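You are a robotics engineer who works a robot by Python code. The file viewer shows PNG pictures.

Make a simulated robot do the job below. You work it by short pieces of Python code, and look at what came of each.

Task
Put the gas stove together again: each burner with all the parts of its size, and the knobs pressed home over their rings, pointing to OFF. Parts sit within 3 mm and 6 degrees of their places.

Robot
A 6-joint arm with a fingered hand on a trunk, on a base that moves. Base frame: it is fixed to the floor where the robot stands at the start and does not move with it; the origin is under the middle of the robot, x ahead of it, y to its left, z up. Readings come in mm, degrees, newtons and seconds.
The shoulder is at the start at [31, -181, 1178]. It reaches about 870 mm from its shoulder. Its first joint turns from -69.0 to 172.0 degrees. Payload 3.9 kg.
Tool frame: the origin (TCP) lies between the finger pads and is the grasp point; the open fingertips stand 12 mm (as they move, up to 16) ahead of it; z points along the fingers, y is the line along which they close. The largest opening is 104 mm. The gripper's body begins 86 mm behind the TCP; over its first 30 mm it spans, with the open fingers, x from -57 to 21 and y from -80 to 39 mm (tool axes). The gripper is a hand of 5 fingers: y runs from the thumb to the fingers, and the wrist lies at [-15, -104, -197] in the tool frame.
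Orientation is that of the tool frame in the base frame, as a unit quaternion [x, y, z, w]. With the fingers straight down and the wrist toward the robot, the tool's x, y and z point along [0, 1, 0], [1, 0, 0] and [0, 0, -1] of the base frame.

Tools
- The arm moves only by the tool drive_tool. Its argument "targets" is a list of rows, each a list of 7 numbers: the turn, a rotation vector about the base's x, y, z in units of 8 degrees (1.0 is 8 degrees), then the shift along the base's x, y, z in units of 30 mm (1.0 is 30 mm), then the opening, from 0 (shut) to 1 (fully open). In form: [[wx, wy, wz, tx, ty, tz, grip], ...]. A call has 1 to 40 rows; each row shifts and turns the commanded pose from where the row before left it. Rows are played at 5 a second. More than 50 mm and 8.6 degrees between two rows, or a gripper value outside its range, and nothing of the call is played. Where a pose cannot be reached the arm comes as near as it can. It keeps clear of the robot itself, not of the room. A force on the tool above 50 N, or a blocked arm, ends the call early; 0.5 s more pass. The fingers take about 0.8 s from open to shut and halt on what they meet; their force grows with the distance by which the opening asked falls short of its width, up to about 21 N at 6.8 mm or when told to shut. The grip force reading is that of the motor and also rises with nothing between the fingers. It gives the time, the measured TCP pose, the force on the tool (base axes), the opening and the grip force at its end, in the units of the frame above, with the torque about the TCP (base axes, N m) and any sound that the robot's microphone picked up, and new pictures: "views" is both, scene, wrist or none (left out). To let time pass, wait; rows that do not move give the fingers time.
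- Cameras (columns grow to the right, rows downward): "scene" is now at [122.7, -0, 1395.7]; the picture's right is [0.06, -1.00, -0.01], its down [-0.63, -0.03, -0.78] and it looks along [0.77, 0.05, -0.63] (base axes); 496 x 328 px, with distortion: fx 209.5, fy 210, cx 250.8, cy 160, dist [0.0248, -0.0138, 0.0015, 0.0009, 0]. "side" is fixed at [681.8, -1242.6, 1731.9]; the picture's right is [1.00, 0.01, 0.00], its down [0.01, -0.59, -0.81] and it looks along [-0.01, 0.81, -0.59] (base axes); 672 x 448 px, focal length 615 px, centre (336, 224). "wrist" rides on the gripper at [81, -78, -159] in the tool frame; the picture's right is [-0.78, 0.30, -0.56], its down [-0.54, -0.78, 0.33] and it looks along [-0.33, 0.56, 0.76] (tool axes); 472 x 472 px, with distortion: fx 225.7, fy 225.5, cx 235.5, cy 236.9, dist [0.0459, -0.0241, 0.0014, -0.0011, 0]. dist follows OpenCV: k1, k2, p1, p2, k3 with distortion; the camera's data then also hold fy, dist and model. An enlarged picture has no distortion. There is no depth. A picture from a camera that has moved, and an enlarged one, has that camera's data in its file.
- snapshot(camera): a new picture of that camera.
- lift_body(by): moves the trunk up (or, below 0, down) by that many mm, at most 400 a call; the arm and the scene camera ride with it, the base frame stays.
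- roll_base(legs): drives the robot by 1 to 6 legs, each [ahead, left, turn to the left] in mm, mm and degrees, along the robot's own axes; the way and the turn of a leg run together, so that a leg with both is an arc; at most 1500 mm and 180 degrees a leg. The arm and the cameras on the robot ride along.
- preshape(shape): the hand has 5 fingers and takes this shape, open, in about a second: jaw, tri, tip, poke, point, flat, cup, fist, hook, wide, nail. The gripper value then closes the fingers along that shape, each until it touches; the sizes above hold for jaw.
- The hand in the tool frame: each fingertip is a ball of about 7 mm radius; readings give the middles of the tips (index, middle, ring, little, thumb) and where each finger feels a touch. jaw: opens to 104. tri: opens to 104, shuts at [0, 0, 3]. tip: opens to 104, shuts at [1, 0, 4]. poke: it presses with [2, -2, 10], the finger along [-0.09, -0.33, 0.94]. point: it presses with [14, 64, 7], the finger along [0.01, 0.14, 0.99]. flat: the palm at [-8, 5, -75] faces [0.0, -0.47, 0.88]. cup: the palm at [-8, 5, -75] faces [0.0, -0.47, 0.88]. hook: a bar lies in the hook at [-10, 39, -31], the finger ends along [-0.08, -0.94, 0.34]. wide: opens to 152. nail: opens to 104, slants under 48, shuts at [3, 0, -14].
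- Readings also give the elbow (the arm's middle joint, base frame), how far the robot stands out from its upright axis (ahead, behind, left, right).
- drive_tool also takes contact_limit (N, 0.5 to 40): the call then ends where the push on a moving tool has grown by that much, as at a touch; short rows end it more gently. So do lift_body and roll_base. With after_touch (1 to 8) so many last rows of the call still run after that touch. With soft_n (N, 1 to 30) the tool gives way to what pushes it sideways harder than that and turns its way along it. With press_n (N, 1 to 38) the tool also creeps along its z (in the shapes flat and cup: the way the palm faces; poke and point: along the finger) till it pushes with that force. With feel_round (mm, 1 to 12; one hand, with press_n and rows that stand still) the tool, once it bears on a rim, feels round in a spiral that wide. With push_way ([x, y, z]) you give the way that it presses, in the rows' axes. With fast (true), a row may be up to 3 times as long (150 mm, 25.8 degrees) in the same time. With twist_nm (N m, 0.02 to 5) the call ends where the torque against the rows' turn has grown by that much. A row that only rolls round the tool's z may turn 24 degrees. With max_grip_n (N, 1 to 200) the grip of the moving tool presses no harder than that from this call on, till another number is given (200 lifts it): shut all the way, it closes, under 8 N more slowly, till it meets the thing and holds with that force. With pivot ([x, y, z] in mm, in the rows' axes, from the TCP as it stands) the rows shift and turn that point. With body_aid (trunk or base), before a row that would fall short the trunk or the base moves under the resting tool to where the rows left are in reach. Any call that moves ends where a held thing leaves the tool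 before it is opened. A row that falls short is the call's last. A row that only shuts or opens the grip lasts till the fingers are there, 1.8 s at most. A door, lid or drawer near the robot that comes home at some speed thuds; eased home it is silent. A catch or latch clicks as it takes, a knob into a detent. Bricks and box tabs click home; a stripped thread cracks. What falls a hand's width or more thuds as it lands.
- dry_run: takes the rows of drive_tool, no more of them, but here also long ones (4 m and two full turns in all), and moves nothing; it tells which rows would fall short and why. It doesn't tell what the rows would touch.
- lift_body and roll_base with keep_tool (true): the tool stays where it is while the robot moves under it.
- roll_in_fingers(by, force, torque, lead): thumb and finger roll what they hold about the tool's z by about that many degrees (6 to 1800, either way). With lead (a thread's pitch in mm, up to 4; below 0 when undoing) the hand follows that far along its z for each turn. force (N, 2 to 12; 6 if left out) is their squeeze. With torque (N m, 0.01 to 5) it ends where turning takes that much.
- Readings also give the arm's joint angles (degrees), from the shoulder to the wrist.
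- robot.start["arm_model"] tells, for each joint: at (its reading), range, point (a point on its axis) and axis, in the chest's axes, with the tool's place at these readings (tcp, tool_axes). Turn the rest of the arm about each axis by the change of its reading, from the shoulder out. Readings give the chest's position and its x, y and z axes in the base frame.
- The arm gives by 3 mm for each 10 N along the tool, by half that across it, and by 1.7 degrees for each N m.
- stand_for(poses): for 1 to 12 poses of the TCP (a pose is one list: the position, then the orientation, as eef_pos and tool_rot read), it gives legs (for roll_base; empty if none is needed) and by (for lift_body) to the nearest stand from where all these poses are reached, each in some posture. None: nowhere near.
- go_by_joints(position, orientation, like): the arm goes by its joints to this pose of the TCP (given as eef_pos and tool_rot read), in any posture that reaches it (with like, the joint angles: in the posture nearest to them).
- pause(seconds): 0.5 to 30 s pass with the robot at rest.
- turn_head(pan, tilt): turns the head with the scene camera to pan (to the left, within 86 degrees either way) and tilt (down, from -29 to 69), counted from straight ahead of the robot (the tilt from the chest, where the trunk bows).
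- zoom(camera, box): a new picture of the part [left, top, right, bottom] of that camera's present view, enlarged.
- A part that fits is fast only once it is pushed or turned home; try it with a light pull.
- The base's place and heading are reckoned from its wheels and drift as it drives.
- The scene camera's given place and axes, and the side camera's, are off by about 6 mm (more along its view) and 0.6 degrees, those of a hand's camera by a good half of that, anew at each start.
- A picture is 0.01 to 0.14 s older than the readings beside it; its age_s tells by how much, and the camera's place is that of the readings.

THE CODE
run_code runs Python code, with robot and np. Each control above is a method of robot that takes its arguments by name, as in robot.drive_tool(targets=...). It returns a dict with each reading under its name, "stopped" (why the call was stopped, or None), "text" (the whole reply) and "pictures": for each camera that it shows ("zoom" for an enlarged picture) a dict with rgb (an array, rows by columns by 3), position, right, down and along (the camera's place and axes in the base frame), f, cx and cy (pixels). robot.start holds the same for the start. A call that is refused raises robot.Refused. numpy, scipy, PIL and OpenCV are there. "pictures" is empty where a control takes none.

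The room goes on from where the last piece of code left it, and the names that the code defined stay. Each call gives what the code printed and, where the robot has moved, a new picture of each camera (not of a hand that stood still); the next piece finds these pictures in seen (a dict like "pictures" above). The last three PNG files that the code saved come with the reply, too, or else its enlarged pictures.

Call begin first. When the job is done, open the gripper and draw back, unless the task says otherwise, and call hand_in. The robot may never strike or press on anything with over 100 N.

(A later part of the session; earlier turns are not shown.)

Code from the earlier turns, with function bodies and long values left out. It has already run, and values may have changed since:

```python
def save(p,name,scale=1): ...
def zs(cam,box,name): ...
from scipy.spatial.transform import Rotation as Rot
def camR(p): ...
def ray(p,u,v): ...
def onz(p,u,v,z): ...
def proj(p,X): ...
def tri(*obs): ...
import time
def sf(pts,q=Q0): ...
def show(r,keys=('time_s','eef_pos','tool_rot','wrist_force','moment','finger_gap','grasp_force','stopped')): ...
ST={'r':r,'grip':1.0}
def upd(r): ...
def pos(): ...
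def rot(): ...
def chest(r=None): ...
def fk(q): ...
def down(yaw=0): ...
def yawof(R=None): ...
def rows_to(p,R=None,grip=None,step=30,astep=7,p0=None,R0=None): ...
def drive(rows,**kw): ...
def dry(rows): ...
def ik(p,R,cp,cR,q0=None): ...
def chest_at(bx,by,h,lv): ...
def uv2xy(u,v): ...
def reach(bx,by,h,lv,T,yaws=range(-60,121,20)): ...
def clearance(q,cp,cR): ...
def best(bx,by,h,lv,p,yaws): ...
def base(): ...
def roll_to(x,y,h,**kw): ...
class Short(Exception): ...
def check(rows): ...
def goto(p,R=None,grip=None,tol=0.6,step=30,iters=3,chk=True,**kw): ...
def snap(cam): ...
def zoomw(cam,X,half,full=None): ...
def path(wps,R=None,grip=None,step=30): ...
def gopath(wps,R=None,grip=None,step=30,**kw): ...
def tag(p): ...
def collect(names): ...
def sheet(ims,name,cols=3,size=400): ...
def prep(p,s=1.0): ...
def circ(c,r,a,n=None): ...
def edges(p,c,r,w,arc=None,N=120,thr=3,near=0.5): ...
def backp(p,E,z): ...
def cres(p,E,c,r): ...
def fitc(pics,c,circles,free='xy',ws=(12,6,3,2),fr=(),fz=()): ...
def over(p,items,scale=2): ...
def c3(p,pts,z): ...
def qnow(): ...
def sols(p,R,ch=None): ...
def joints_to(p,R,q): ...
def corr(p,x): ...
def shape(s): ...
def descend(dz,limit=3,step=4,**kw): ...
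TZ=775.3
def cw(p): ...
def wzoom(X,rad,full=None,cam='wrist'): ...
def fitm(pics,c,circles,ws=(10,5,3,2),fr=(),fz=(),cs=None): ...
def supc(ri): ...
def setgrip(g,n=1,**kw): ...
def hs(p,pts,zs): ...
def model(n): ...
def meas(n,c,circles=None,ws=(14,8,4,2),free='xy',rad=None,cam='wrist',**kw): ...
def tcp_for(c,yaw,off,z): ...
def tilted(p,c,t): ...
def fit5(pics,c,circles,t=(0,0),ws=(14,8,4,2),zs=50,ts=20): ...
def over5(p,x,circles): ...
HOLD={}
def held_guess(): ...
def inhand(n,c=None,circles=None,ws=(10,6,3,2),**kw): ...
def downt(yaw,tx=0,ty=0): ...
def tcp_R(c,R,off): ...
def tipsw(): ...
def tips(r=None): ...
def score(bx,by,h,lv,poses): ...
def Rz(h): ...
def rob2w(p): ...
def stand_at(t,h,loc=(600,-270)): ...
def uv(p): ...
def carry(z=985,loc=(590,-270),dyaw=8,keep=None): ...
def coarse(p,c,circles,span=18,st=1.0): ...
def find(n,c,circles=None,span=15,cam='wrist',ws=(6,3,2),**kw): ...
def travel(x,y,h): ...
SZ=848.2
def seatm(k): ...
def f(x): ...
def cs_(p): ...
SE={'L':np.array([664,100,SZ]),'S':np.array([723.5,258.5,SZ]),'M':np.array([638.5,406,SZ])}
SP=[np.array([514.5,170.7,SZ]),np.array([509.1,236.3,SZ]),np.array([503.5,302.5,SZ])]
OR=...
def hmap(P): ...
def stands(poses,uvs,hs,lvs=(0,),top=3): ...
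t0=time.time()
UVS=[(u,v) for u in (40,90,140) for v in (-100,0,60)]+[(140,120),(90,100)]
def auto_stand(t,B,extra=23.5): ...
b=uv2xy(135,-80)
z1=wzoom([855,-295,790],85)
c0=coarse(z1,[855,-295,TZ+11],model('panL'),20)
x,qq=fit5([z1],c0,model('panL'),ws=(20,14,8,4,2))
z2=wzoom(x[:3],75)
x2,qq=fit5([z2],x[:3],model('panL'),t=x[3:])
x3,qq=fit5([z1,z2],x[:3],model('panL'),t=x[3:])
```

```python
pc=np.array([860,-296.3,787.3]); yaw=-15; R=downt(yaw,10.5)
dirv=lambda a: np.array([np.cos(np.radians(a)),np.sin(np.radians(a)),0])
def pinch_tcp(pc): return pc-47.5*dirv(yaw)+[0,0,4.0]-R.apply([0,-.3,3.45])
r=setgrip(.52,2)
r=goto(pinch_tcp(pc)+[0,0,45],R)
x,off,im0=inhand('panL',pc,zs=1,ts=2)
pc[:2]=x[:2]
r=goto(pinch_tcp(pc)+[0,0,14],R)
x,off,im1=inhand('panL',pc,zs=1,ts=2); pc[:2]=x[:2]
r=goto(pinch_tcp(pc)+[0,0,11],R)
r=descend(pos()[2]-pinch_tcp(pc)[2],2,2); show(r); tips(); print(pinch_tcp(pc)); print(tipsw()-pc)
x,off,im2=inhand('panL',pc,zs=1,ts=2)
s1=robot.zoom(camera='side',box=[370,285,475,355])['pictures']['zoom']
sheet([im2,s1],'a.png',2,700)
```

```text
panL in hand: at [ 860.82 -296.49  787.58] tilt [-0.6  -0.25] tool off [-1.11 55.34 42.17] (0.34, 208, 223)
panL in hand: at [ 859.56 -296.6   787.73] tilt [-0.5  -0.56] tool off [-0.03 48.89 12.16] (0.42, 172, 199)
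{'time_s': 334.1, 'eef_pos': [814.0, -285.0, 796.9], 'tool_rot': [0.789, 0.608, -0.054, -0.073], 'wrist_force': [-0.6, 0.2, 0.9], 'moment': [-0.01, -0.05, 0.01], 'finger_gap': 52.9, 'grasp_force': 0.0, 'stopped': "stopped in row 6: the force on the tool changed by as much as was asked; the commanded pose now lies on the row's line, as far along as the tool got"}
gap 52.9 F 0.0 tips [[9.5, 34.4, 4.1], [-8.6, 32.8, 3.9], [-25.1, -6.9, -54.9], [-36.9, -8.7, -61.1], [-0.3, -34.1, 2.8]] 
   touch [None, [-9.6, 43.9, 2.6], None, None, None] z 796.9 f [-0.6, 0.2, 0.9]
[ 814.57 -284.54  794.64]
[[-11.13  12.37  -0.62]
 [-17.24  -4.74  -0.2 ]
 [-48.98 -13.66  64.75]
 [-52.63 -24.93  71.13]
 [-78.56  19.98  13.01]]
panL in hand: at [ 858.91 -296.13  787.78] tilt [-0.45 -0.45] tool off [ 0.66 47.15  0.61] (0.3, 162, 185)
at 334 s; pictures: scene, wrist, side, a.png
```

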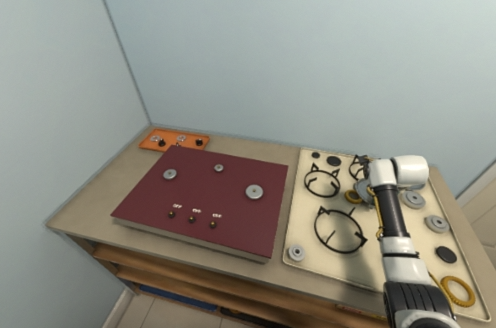

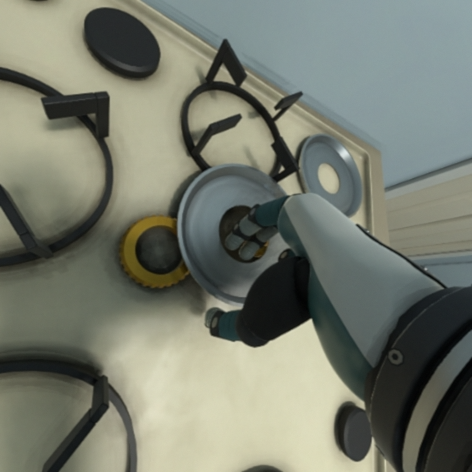

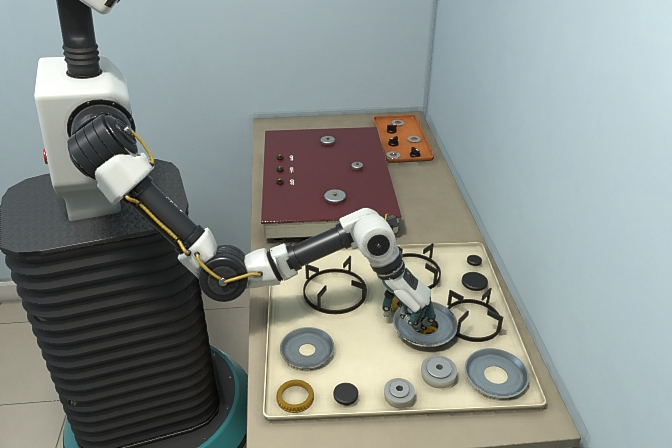

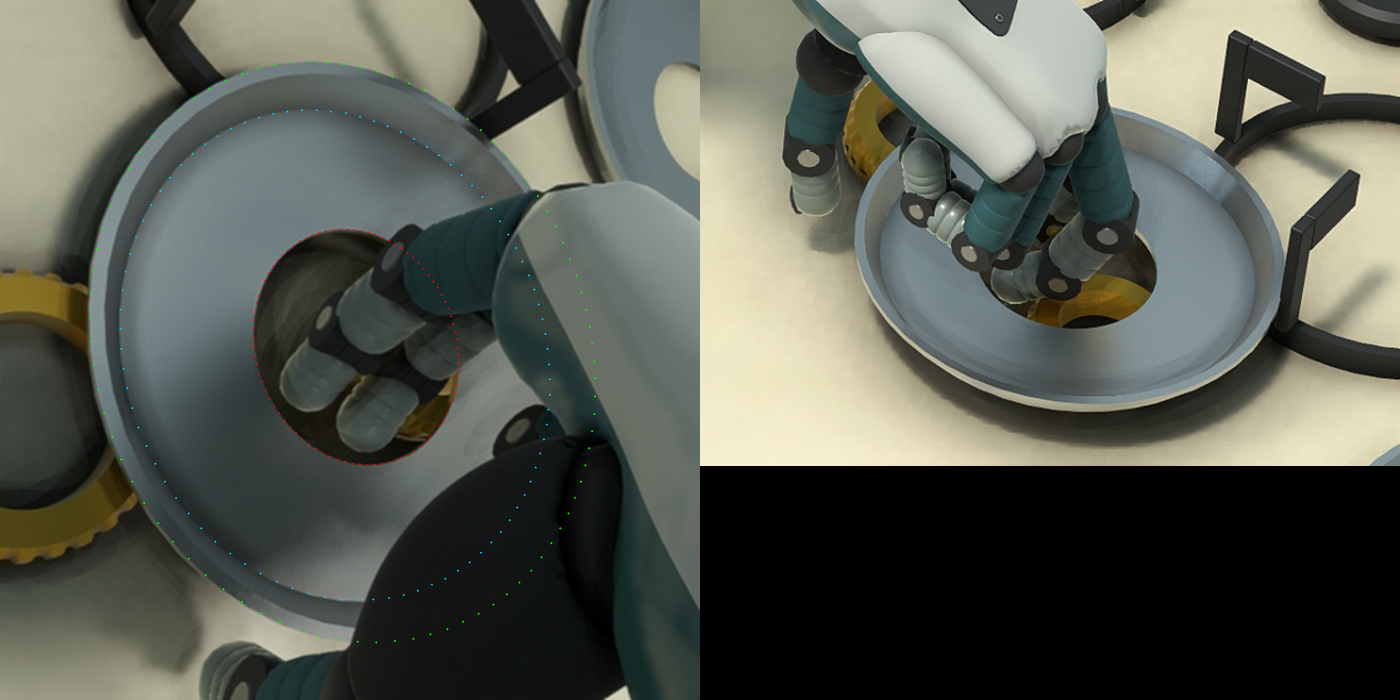

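```python
pc=np.array([859.2,-296.3,787.6])
r=setgrip(.45,3); tips()
R=downt(yaw,8.5); p=pinch_tcp(pc)+[0,0,-.3]
r=drive(rows_to(p,R,step=1.5,astep=1),contact_limit=2.5); show(r); print(p); print(tipsw()-pc)
r=drive([[0,0,0,0,0,0,g] for g in (.40,.36,.32,.28,.28,.28)],max_grip_n=8); tips(); print(tipsw()-pc)
x,off,im2=inhand('panL',pc); HOLD['off']=off
s1=robot.zoom(camera='side',box=[370,285,475,355])['pictures']['zoom']
sheet([im2,s1],'a.png',2,700)
```

```text
gap 46.9 F 0.2 tips [[8.2, 31.5, 3.9], [-9.0, 29.7, 5.0], [-25.1, -6.9, -54.9], [-36.1, -7.4, -62.3], [0.0, -32.6, 2.1]] 
   touch None z 796.5 f [-0.6, -1.3, 0.5]
{'time_s': 336.4, 'eef_pos': [816.0, -284.8, 794.7], 'tool_rot': [0.792, 0.606, -0.047, -0.061], 'wrist_force': [0.5, 0.3, -0.1], 'moment': [0.03, -0.05, -0.01], 'finger_gap': 46.9, 'grasp_force': 0.1, 'stopped': None}
[ 814.1  -284.21  794.67]
[[-11.59  11.43  -1.59]
 [-17.97  -4.66  -2.4 ]
 [-48.2  -13.12  62.42]
 [-50.46 -23.9   69.82]
 [-74.6   20.01  10.03]]
gap 36.6 F 8.2 tips [[9.3, 26.0, 3.6], [-7.6, 26.3, 3.9], [-25.1, -6.0, -64.2], [-37.2, -6.4, -69.3], [-0.1, -26.3, 3.4]] 
   touch [[11.5, 20.8, 4.9], [-9.4, 20.4, 4.2], None, None, [-0.5, -19.7, 2.6]] z 794.7 f [0.1, -0.2, 0.6]
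[[-16.4   14.1   -0.45]
 [-20.58  -2.28  -0.79]
 [-45.86 -13.52  71.47]
 [-48.65 -25.3   76.58]
 [-68.71  18.53   7.78]]
panL in hand: at [ 860.44 -296.2   787.59] tilt [-0.8   0.01] tool off [ 0.4  46.38 -0.01] (0.37, 158, 180)
at 338 s; pictures: scene, wrist, side, a.png
```

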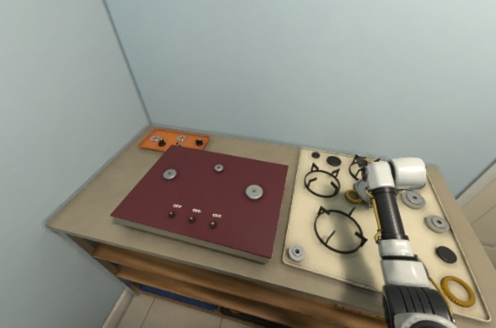

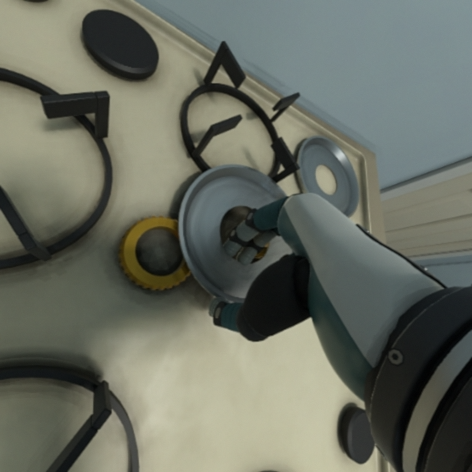

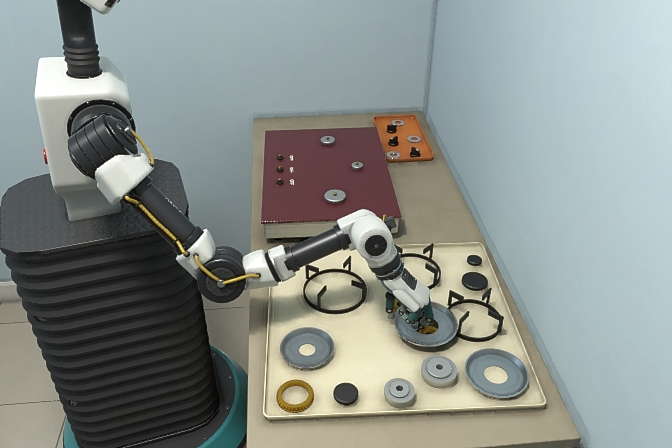

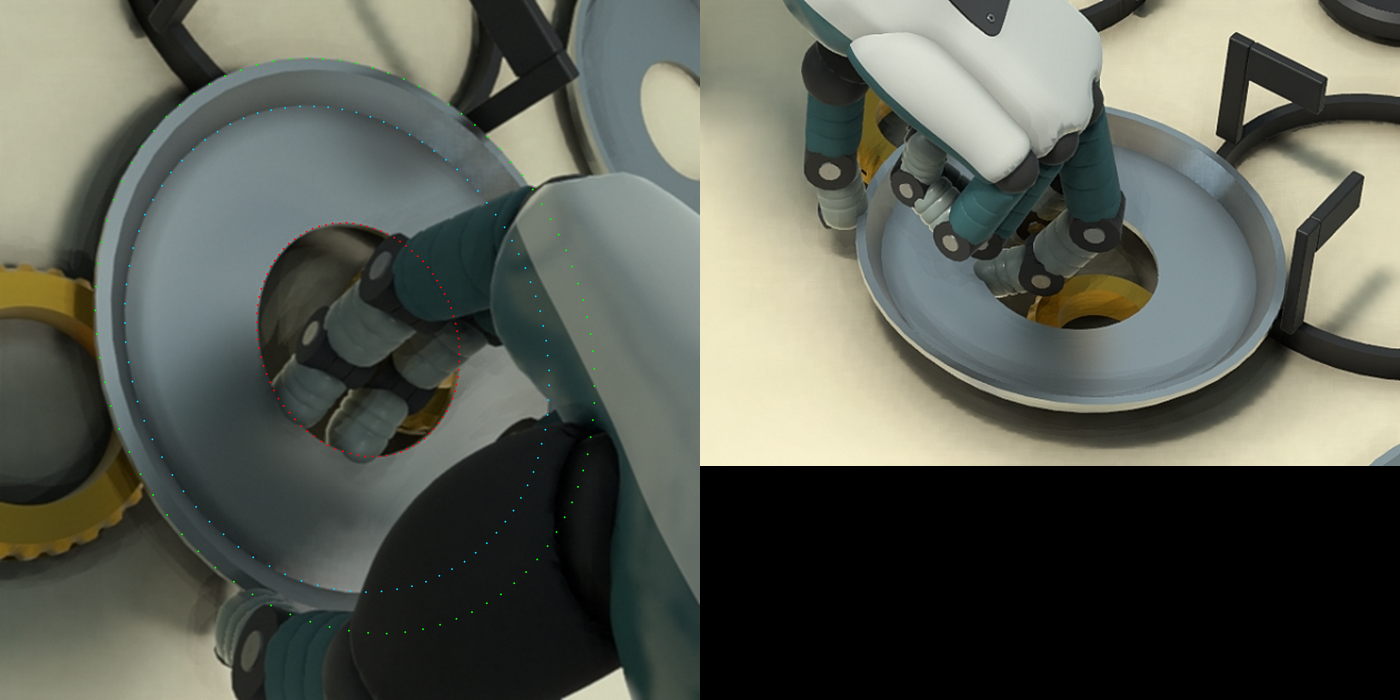

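```python
r=drive([[0,0,0,-.3/30,0,1.6/30,ST['grip']]]*5+[[0,0,0,0,0,0,ST['grip']]]*2); tips()
x,off,im1=inhand('panL',ws=(20,12,6,3,2)); HOLD['off']=off
r=upd(robot.pause(seconds=6)); tips(); print(r['mean force'])
x,off,im2=inhand('panL',t=x[3:]); HOLD['off']=off
s1=robot.zoom(camera='side',box=[370,285,475,355])['pictures']['zoom']
sheet([im2,s1],'a.png',2,700)
```

```text
gap 36.5 F 8.0 tips [[9.3, 26.0, 3.6], [-7.6, 26.3, 3.9], [-25.5, -4.5, -66.1], [-37.3, -4.7, -71.0], [0.4, -26.5, 3.0]] 
   touch [[10.5, 21.6, 5.0], [-9.8, 20.2, 4.5], None, None, [0.3, -19.7, 1.9]] z 803.3 f [0.6, 0.0, -1.0]
panL in hand: at [ 859.34 -295.34  794.17] tilt [-0.57  2.  ] tool off [ 1.24 48.2   1.74] (0.34, 155, 177)
gap 38.4 F 7.8 tips [[7.3, 26.0, 3.2], [-8.4, 24.8, 4.1], [-25.5, -4.5, -66.1], [-37.3, -4.7, -71.0], [0.4, -26.5, 3.0]] 
   touch [[11.5, 20.9, 3.5], [-11.5, 20.7, 4.1], None, None, [0.9, -19.2, 2.4]] z 803.3 f [-0.3, -0.5, -1.3]
[-0.04, 0.03, -0.67]
panL in hand: at [ 858.99 -296.36  795.04] tilt [0.4  1.22] tool off [ 0.15 47.99  0.9 ] (0.43, 163, 176)
at 346 s; pictures: scene, wrist, side, a.png
```

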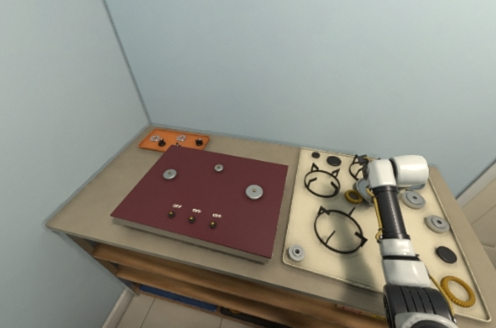

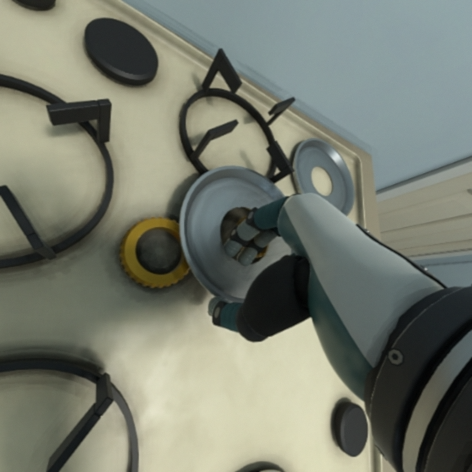

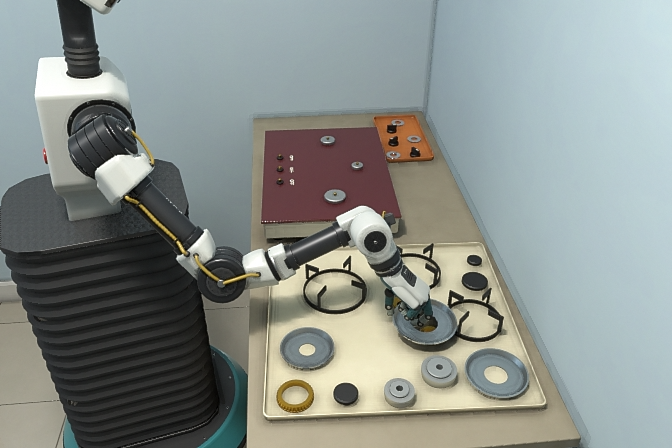

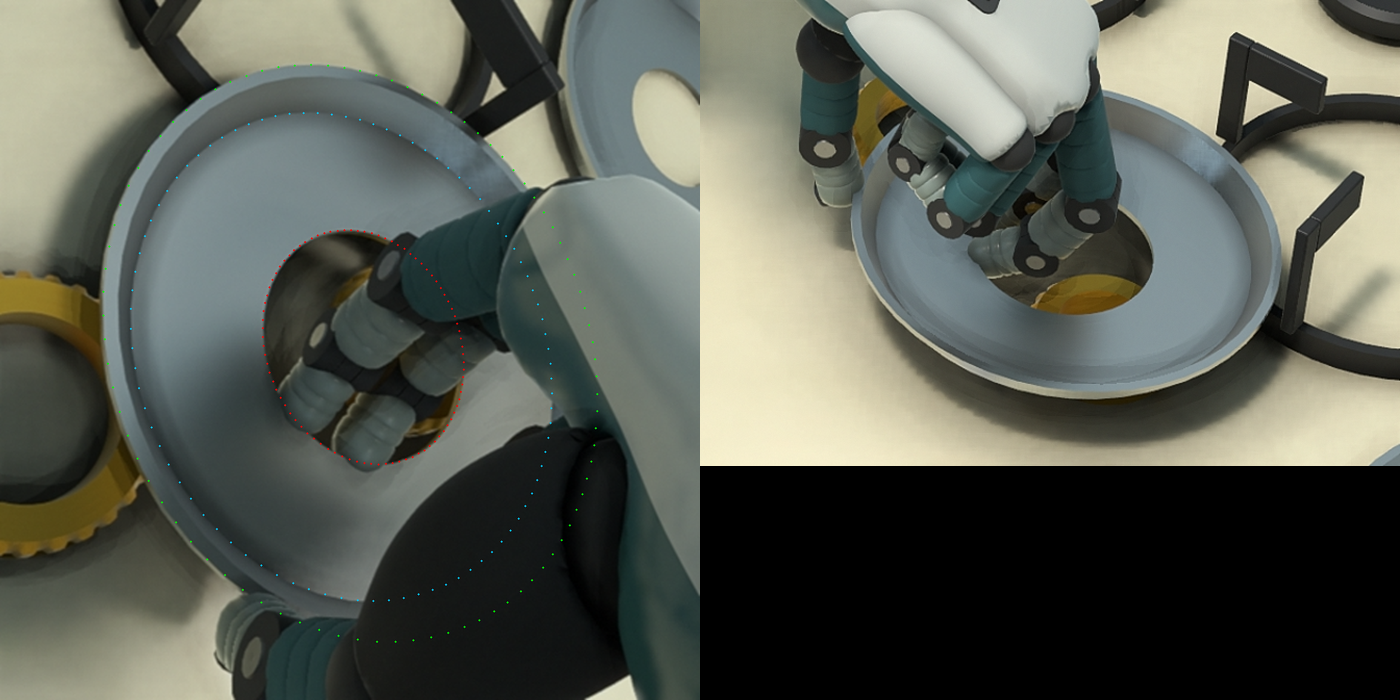

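```python
def carry(z=985,loc=(620,-280),dyaw=0,step=20):
    R=rot(); Rn=Rz(base()[2]+dyaw-yawof(R))*R
    p=pos(); up=np.array([p[0],p[1],max(p[2],z-50)])
    return gopath([(up,R),(rob2w([loc[0],loc[1],z]),Rn)],iters=0,step=step)
r=goto(pos()+[-12,3,45],step=6,iters=0); tips()
r=carry(z=960,dyaw=-10,step=12); tips()
x,off,im2=inhand('panL'); HOLD['off']=off
STAND={'L':(40,-100),'S':(90,-60),'M':(90,-60)}
st=auto_stand(SE['L'],STAND['L']); print(st)
travel(*st); tips()
x,off,im2=inhand('panL'); HOLD['off']=off
```

```text
gap 36.5 F 7.8 tips [[8.2, 24.3, 3.5], [-8.4, 24.8, 4.1], [-25.5, -4.5, -66.1], [-37.3, -4.7, -71.0], [-0.3, -26.3, 3.2]] 
   touch [[10.1, 21.4, 4.0], [-10.2, 20.5, 3.7], None, None, [0.7, -20.7, 2.1]] z 846.3 f [-0.3, -0.4, -1.6]
gap 37.8 F 8.1 tips [[9.0, 25.5, 4.2], [-9.2, 26.6, 4.7], [-25.5, -4.5, -66.1], [-37.3, -4.7, -71.0], [0.9, -25.0, 1.6]] 
   touch [[11.0, 22.5, 3.9], [-9.2, 21.5, 5.1], None, None, [-0.1, -20.1, 2.9]] z 960.6 f [0.2, -0.2, -0.5]
panL in hand: at [ 871.44 -107.51  941.23] tilt [-3.91 -4.84] tool off [-2.52 54.66 11.22] (0.47, 85, 105)
(50.568, -95.1, 41.143091983423105)
base [ 47.9 -98.9  41.6]
gap 36.3 F 7.2 tips [[9.0, 25.5, 4.2], [-9.2, 26.6, 4.7], [-25.5, -4.5, -66.1], [-37.3, -4.7, -71.0], [1.0, -24.9, 3.1]] 
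   touch [[11.7, 21.0, 4.1], [-11.8, 20.5, 4.9], None, None, [0.3, -19.8, 2.2]] z 958.9 f [-0.3, -0.9, -1.1]
panL in hand: at [747.31 130.07 940.4 ] tilt [ 0.62 -2.49] tool off [-3.11 54.4  10.56] (0.52, 88, 111)
at 355 s; pictures: scene, wrist, side, 636_zoom.png, 639_zoom.png
```

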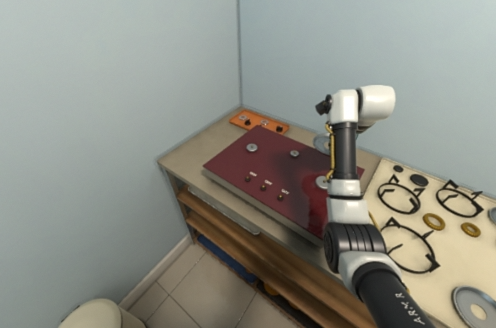

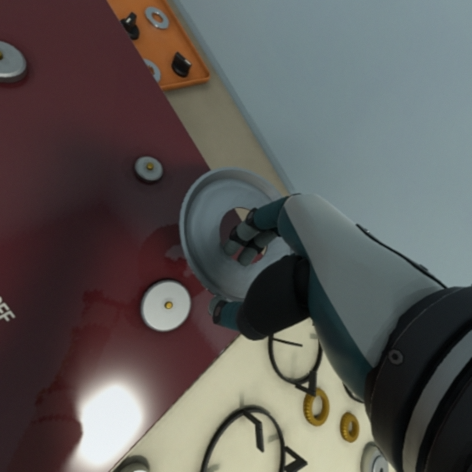

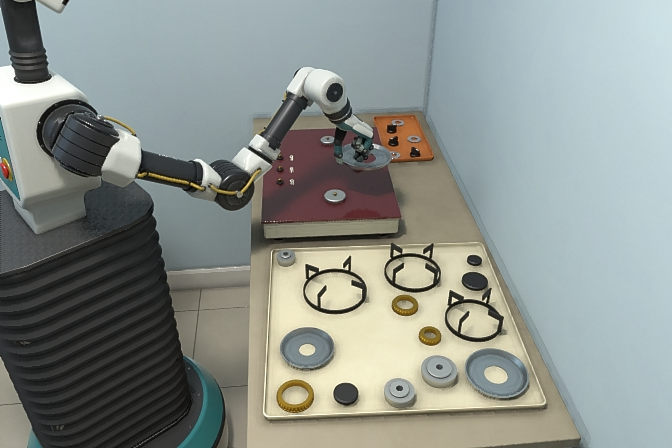

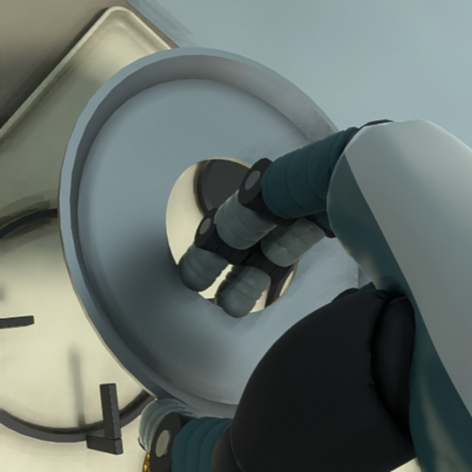

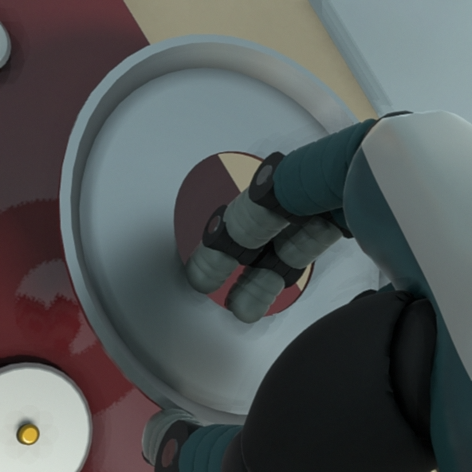

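```python
def tilt_of(n): return np.degrees([-np.arctan2(n[1],n[2]),np.arctan2(n[0],n[2])])
def norm_of(t): return Rot.from_rotvec(np.radians([t[0],t[1],0])).apply([0,0,1.])
def inhand(n,c=None,t=None,circles=None,save_=True,tries=((4,2,1.5),(8,4,2,1.5),(16,8,4,2,1.5)),**kw):
    C=circles or model(n)
    if c is None: c=held_guess(); t=tilt_of(rot().apply(HOLD['n']))
    c=np.array(c,float); t=(0,0) if t is None else t
    z=wzoom(c+[0,0,max(k[1] for k in C)/2],max(k[0] for k in C)+4)
    res=[]
    for ws in tries:
        try: res.append(fit5([z],c,C,t=t,ws=ws,**kw))
        except ValueError: pass
    try: res.append(fit5([z],coarse(z,c,C,6,.5),C,t=t,ws=(6,3,1.5),**kw))
    except ValueError: pass
    x,qq=max(res,key=lambda a:a[1][1]); off=rot().inv().apply(x[:3]-pos())
    if save_: HOLD['off']=off; HOLD['n']=rot().inv().apply(norm_of(x[3:]))
    print(n,'in hand: at',x[:3],'tilt',x[3:],'tool off',off,qq); return x,off,over5(z,x,C)
HOLD['off']=np.array([0.15,48,.9]); HOLD['n']=downt(-15,8.5).inv().apply(norm_of([.4,1.2]))
x,off,im1=inhand('panL')
sL,im2=find('seatL',SE['L'],seatm('L'))
print(ST['r']['elbow'],yawof())
R=rot()
r=goto(sL+[0,0,50]-R.apply(HOLD['off'])+[25,-60,0],R,step=15)
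sL,im3=find('seatL',sL,seatm('L'),span=5)
x,off,im4=inhand('panL')
sheet([im1,im2,im3,im4],'a.png',2,600)
```

```text
panL in hand: at [741.36 130.74 950.2 ] tilt [-1.37  1.8 ] tool off [ 0.55 48.28  1.57] (0.25, 173, 173)
seatL at [666.85  98.47 848.2 ] moved [ 2.85 -1.53] (0.57, 142, 173) 
[422.0, -54.9, 987.5] 31.418712528463946
seatL at [666.74  97.38 848.2 ] moved [-0.1  -1.09] (0.29, 120, 138) 
panL in hand: at [692.43  35.81 896.25] tilt [-1.65  1.93] tool off [-1.12 48.61  3.79] (0.26, 168, 168)
at 359 s; pictures: scene, wrist, side, a.png
```

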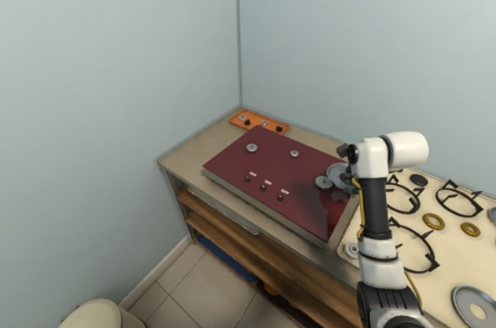

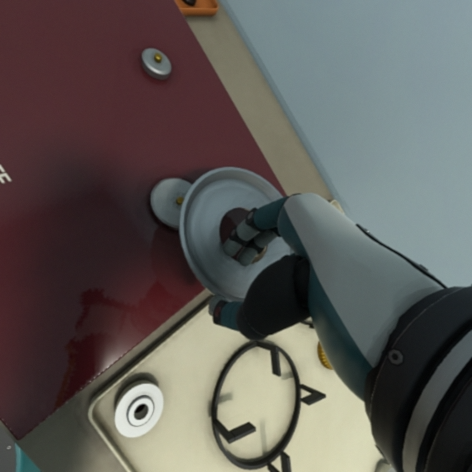

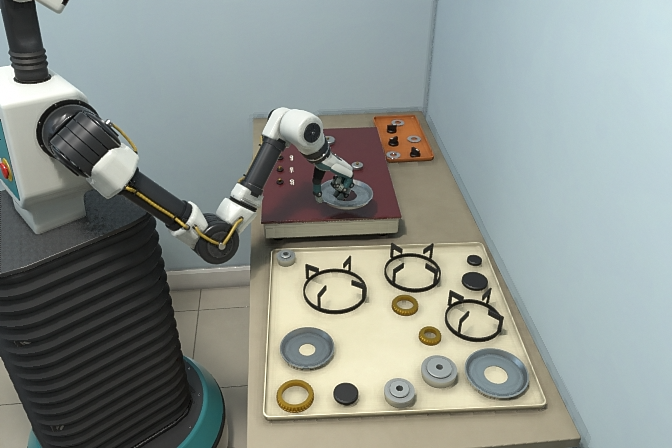

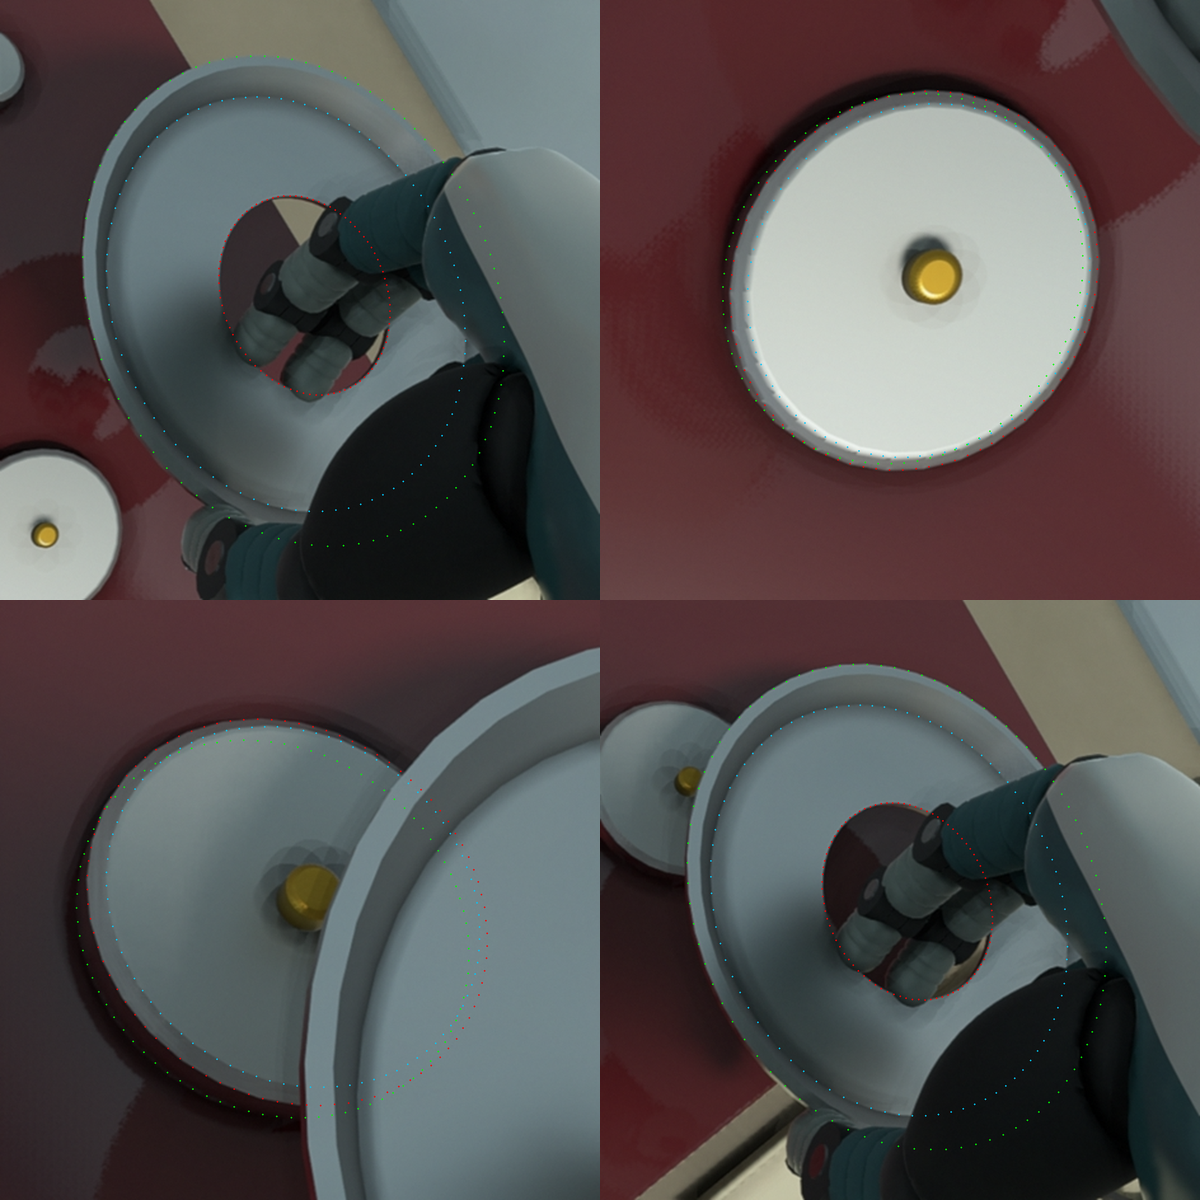

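```python
def settle(t=0.5): return upd(robot.pause(seconds=t))
def align_rot(nd):
    n=rot().apply(HOLD['n']); ax=np.cross(n,nd); s=np.linalg.norm(ax)
    return (Rot.from_rotvec(ax/s*np.arcsin(s)) if s>1e-9 else Rot.identity())*rot()
settle(); x,off,im4=inhand('panL')
sL=np.array([666.8,97.8,SZ]); yw=yawof()
nd=np.array([0,0,np.cos(np.radians(10))])+np.sin(np.radians(10))*dirv(yw)
R=align_rot(nd); tgt=sL+1.0*dirv(yw)
r=goto(tgt+[0,0,45]-R.apply(HOLD['off']),R,step=10)
r=goto(tgt+[0,0,22]-R.apply(HOLD['off']),R,step=6); settle(); tips()
x,off,im1=inhand('panL')
zz=wzoom(sL+[0,0,8],34)
s1=robot.zoom(camera='side',box=[290,160,380,220])['pictures']['zoom']
sheet([im1,over(zz,[(sL,seatm('L')+[[4,15]])]),s1],'a.png',2,672)
```

```text
panL in hand: at [692.21  36.21 896.36] tilt [-1.68  1.96] tool off [-0.75 48.59  3.88] (0.26, 168, 168)
gap 36.5 F 7.6 tips [[9.0, 25.5, 4.2], [-9.2, 26.6, 4.7], [-25.5, -4.5, -66.1], [-37.3, -4.7, -71.0], [-0.1, -24.6, 2.2]] 
   touch [[11.4, 20.4, 5.1], [-11.1, 21.0, 5.0], None, None, [0.3, -20.4, 2.2]] z 888.8 f [0.5, 0.0, -0.3]
panL in hand: at [665.62  98.25 871.17] tilt [-6.11  9.04] tool off [ 0.64 47.63  4.8 ] (0.25, 153, 153)
at 366 s; pictures: scene, wrist, side, a.png
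```

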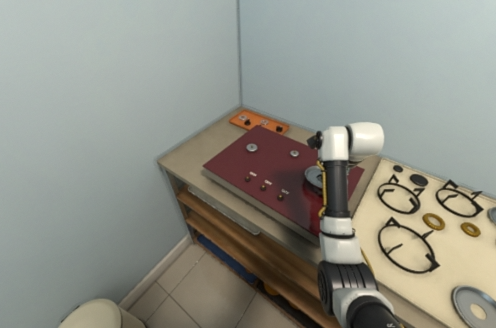

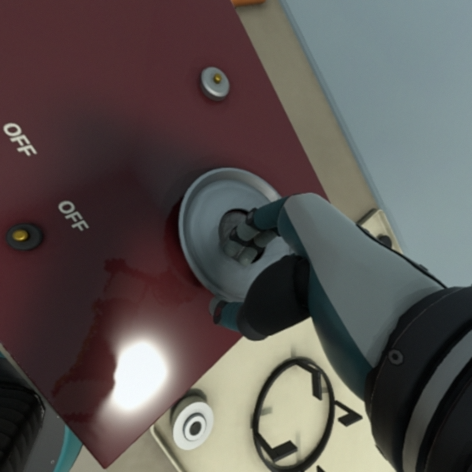

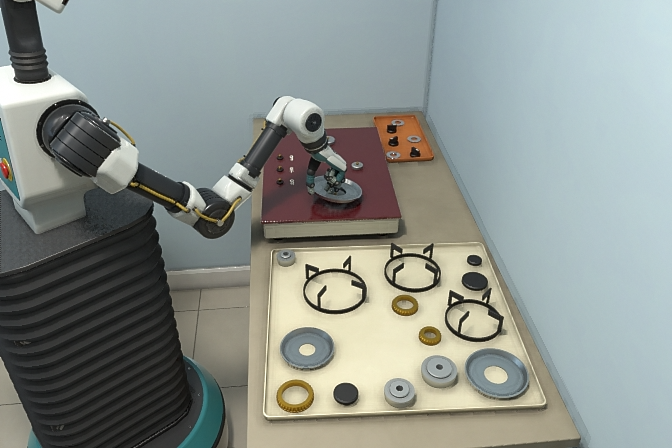

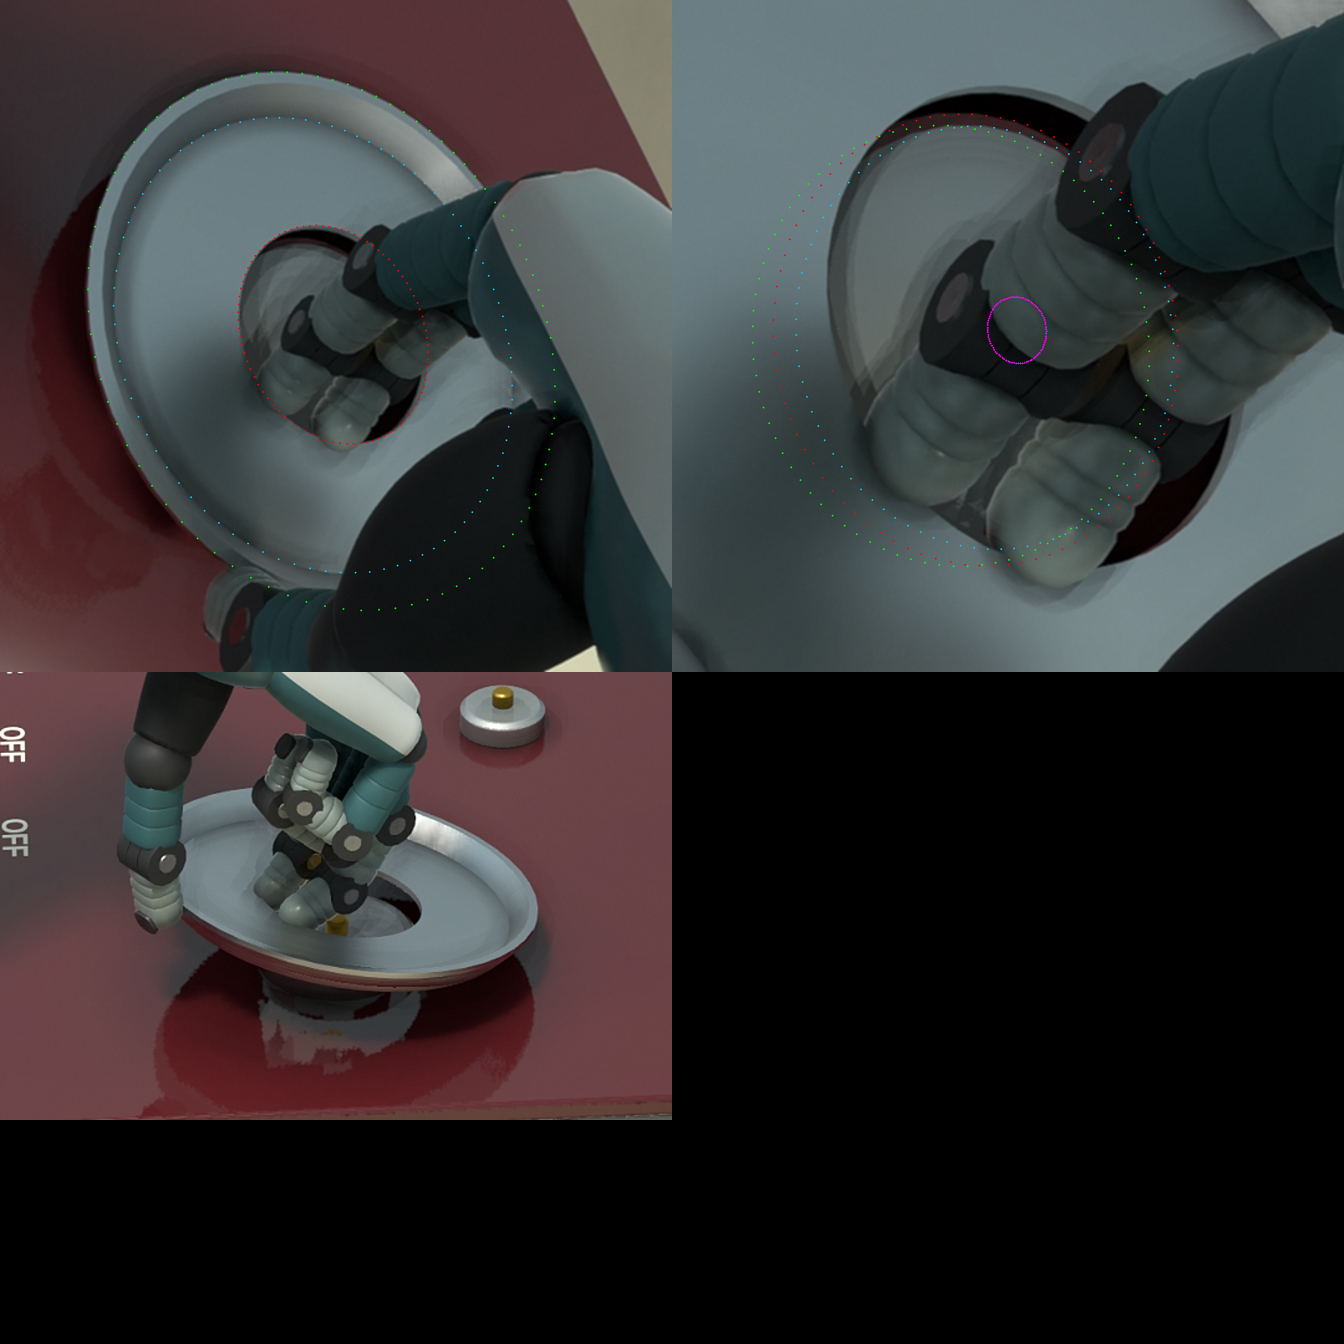

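```python
def rel(d,**kw):
    d=np.array(d,float); n=int(max(1,np.ceil(np.linalg.norm(d)/kw.pop('step',10)))); return drive([[0,0,0]+list(map(float,d/n/30))+[ST['grip']]]*n,**kw)
r=rel([tgt[0]-x[0],tgt[1]-x[1],-3])
r=descend(12,1.8,1.5); show(r); tips()
x,off,im1=inhand('panL'); print(x[:3]-sL)
zz=wzoom(sL+[0,0,8],34)
s1=robot.zoom(camera='side',box=[290,160,380,220])['pictures']['zoom']
sheet([over(zz,[(sL,seatm('L')+[[4,15]])]),s1],'a.png',2,672)
```

```text
{'time_s': 369.5, 'eef_pos': [629.3, 75.5, 876.1], 'tool_rot': [0.483, 0.865, -0.118, -0.07], 'wrist_force': [-0.7, 0.8, 0.6], 'moment': [0.01, 0.0, 0.01], 'finger_gap': 37.0, 'grasp_force': 8.0, 'stopped': "stopped in row 8: the force on the tool changed by as much as was asked; the commanded pose now lies on the row's line, as far along as the tool got"}
gap 37.0 F 8.0 tips [[8.5, 24.7, 4.1], [-9.2, 26.6, 4.7], [-25.5, -4.5, -66.1], [-37.3, -4.7, -71.0], [0.0, -25.2, 1.9]] 
   touch [[9.7, 21.8, 5.1], [-11.3, 20.3, 3.9], None, None, [0.4, -20.4, 1.9]] z 876.1 f [-0.7, 0.8, 0.6]
panL in hand: at [667.43  99.4  861.41] tilt [-5.56  8.24] tool off [ 0.28 47.3   1.92] (0.28, 165, 165)
[ 0.63  1.6  13.21]
at 369 s; pictures: scene, wrist, side, a.png
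```

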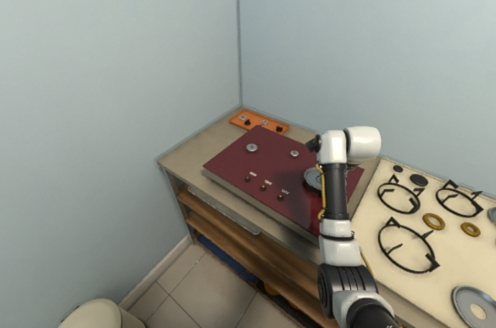

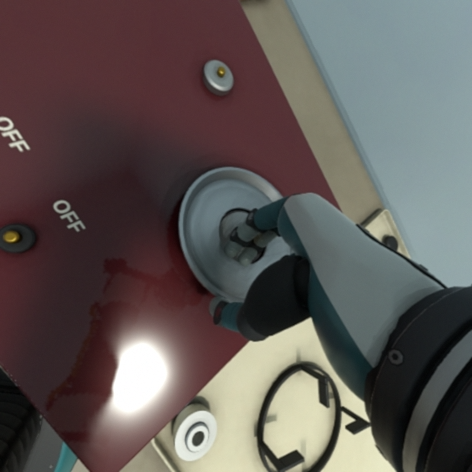

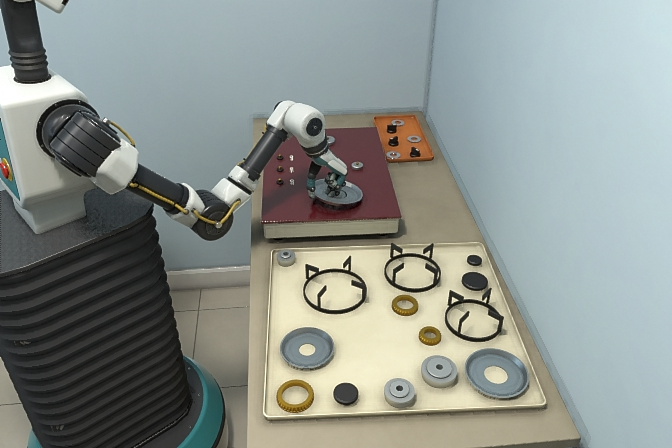

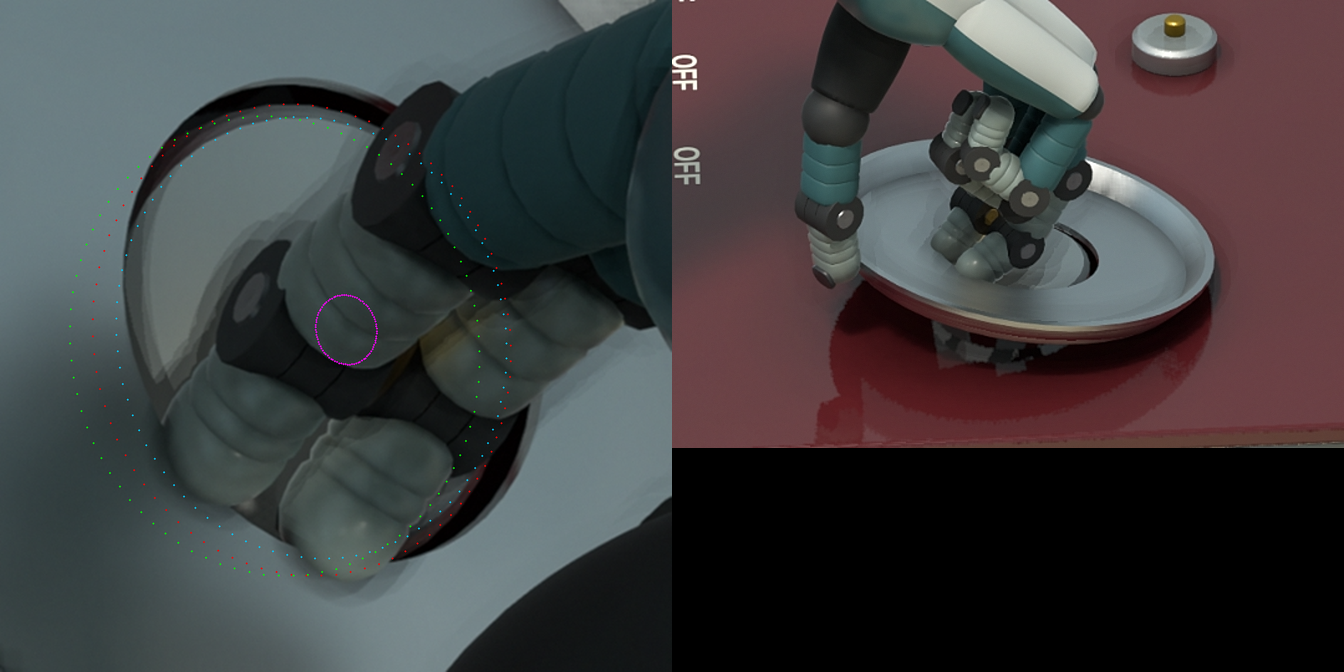

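```python
r=rel([0,-.8,0.3]); r=drive([[0,0,0,0,0,0,g] for g in (.36,.42,.48,.48,.48)]); print(r['text'][-300:]); tips()
r=rel([0,0,30],step=6); r=goto(sL+[10,-10,75],down(30)); settle()
def verify(n,c,ref=None,refm=None,refname='ref'):
    x,off,im=inhand(n,c,save_=False); print('   height over nominal %.1f'%(x[2]-c[2]))
    ims=[im]
    if ref is not None:
        cc,im2=find(refname,ref,refm,span=4); c1,im3=find(n,c,span=4); print('   OFFSET',(c1-cc)[:2]); ims.append(im3)
    return ims
ims=verify('panL',sL,sL,[[26,9],[28,7,(-80,80)]])
s1=robot.zoom(camera='side',box=[290,165,380,225])['pictures']['zoom']
sheet([ims[0],s1],'a.png',2,672)
```

```text
unk travel left (down, up): [-279.0, 178.0]
robot x, y, heading: [47.9, -98.9, 41.6]
stands out: [619.0, 305.0, 292.0, 325.0]
chest position: [48.6, -105.5, 1173.0]
chest axes: [[0.7431, 0.6637, -0.0856], [-0.666, 0.7459, 0.0018], [0.0651, 0.0557, 0.9963]]
head pan, tilt: [0.0, 38.1]
stops so far: 1
gap 50.6 F 0.1 tips [[8.4, 33.3, 4.1], [-9.8, 31.3, 4.1], [-24.8, -6.8, -55.7], [-36.7, -7.9, -63.1], [0.9, -33.4, 2.7]] 
   touch [[7.5, 35.6, 11.5], None, None, None, None] z 878.3 f [-0.9, -0.5, 4.2]
panL in hand: at [664.85  98.86 849.84] tilt [-0.24 -0.35] tool off [15.47 -4.49 72.24] (0.25, 240, 240)
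   height over nominal 1.6
ref at [666.03  99.04 848.2 ] moved [-0.77  1.24] (0.57, 98, 131) 
panL at [665.41  99.09 848.2 ] moved [-1.39  1.29] (0.5, 126, 156) 
   OFFSET [-0.62  0.05]
at 377 s; pictures: scene, wrist, side, a.png
```

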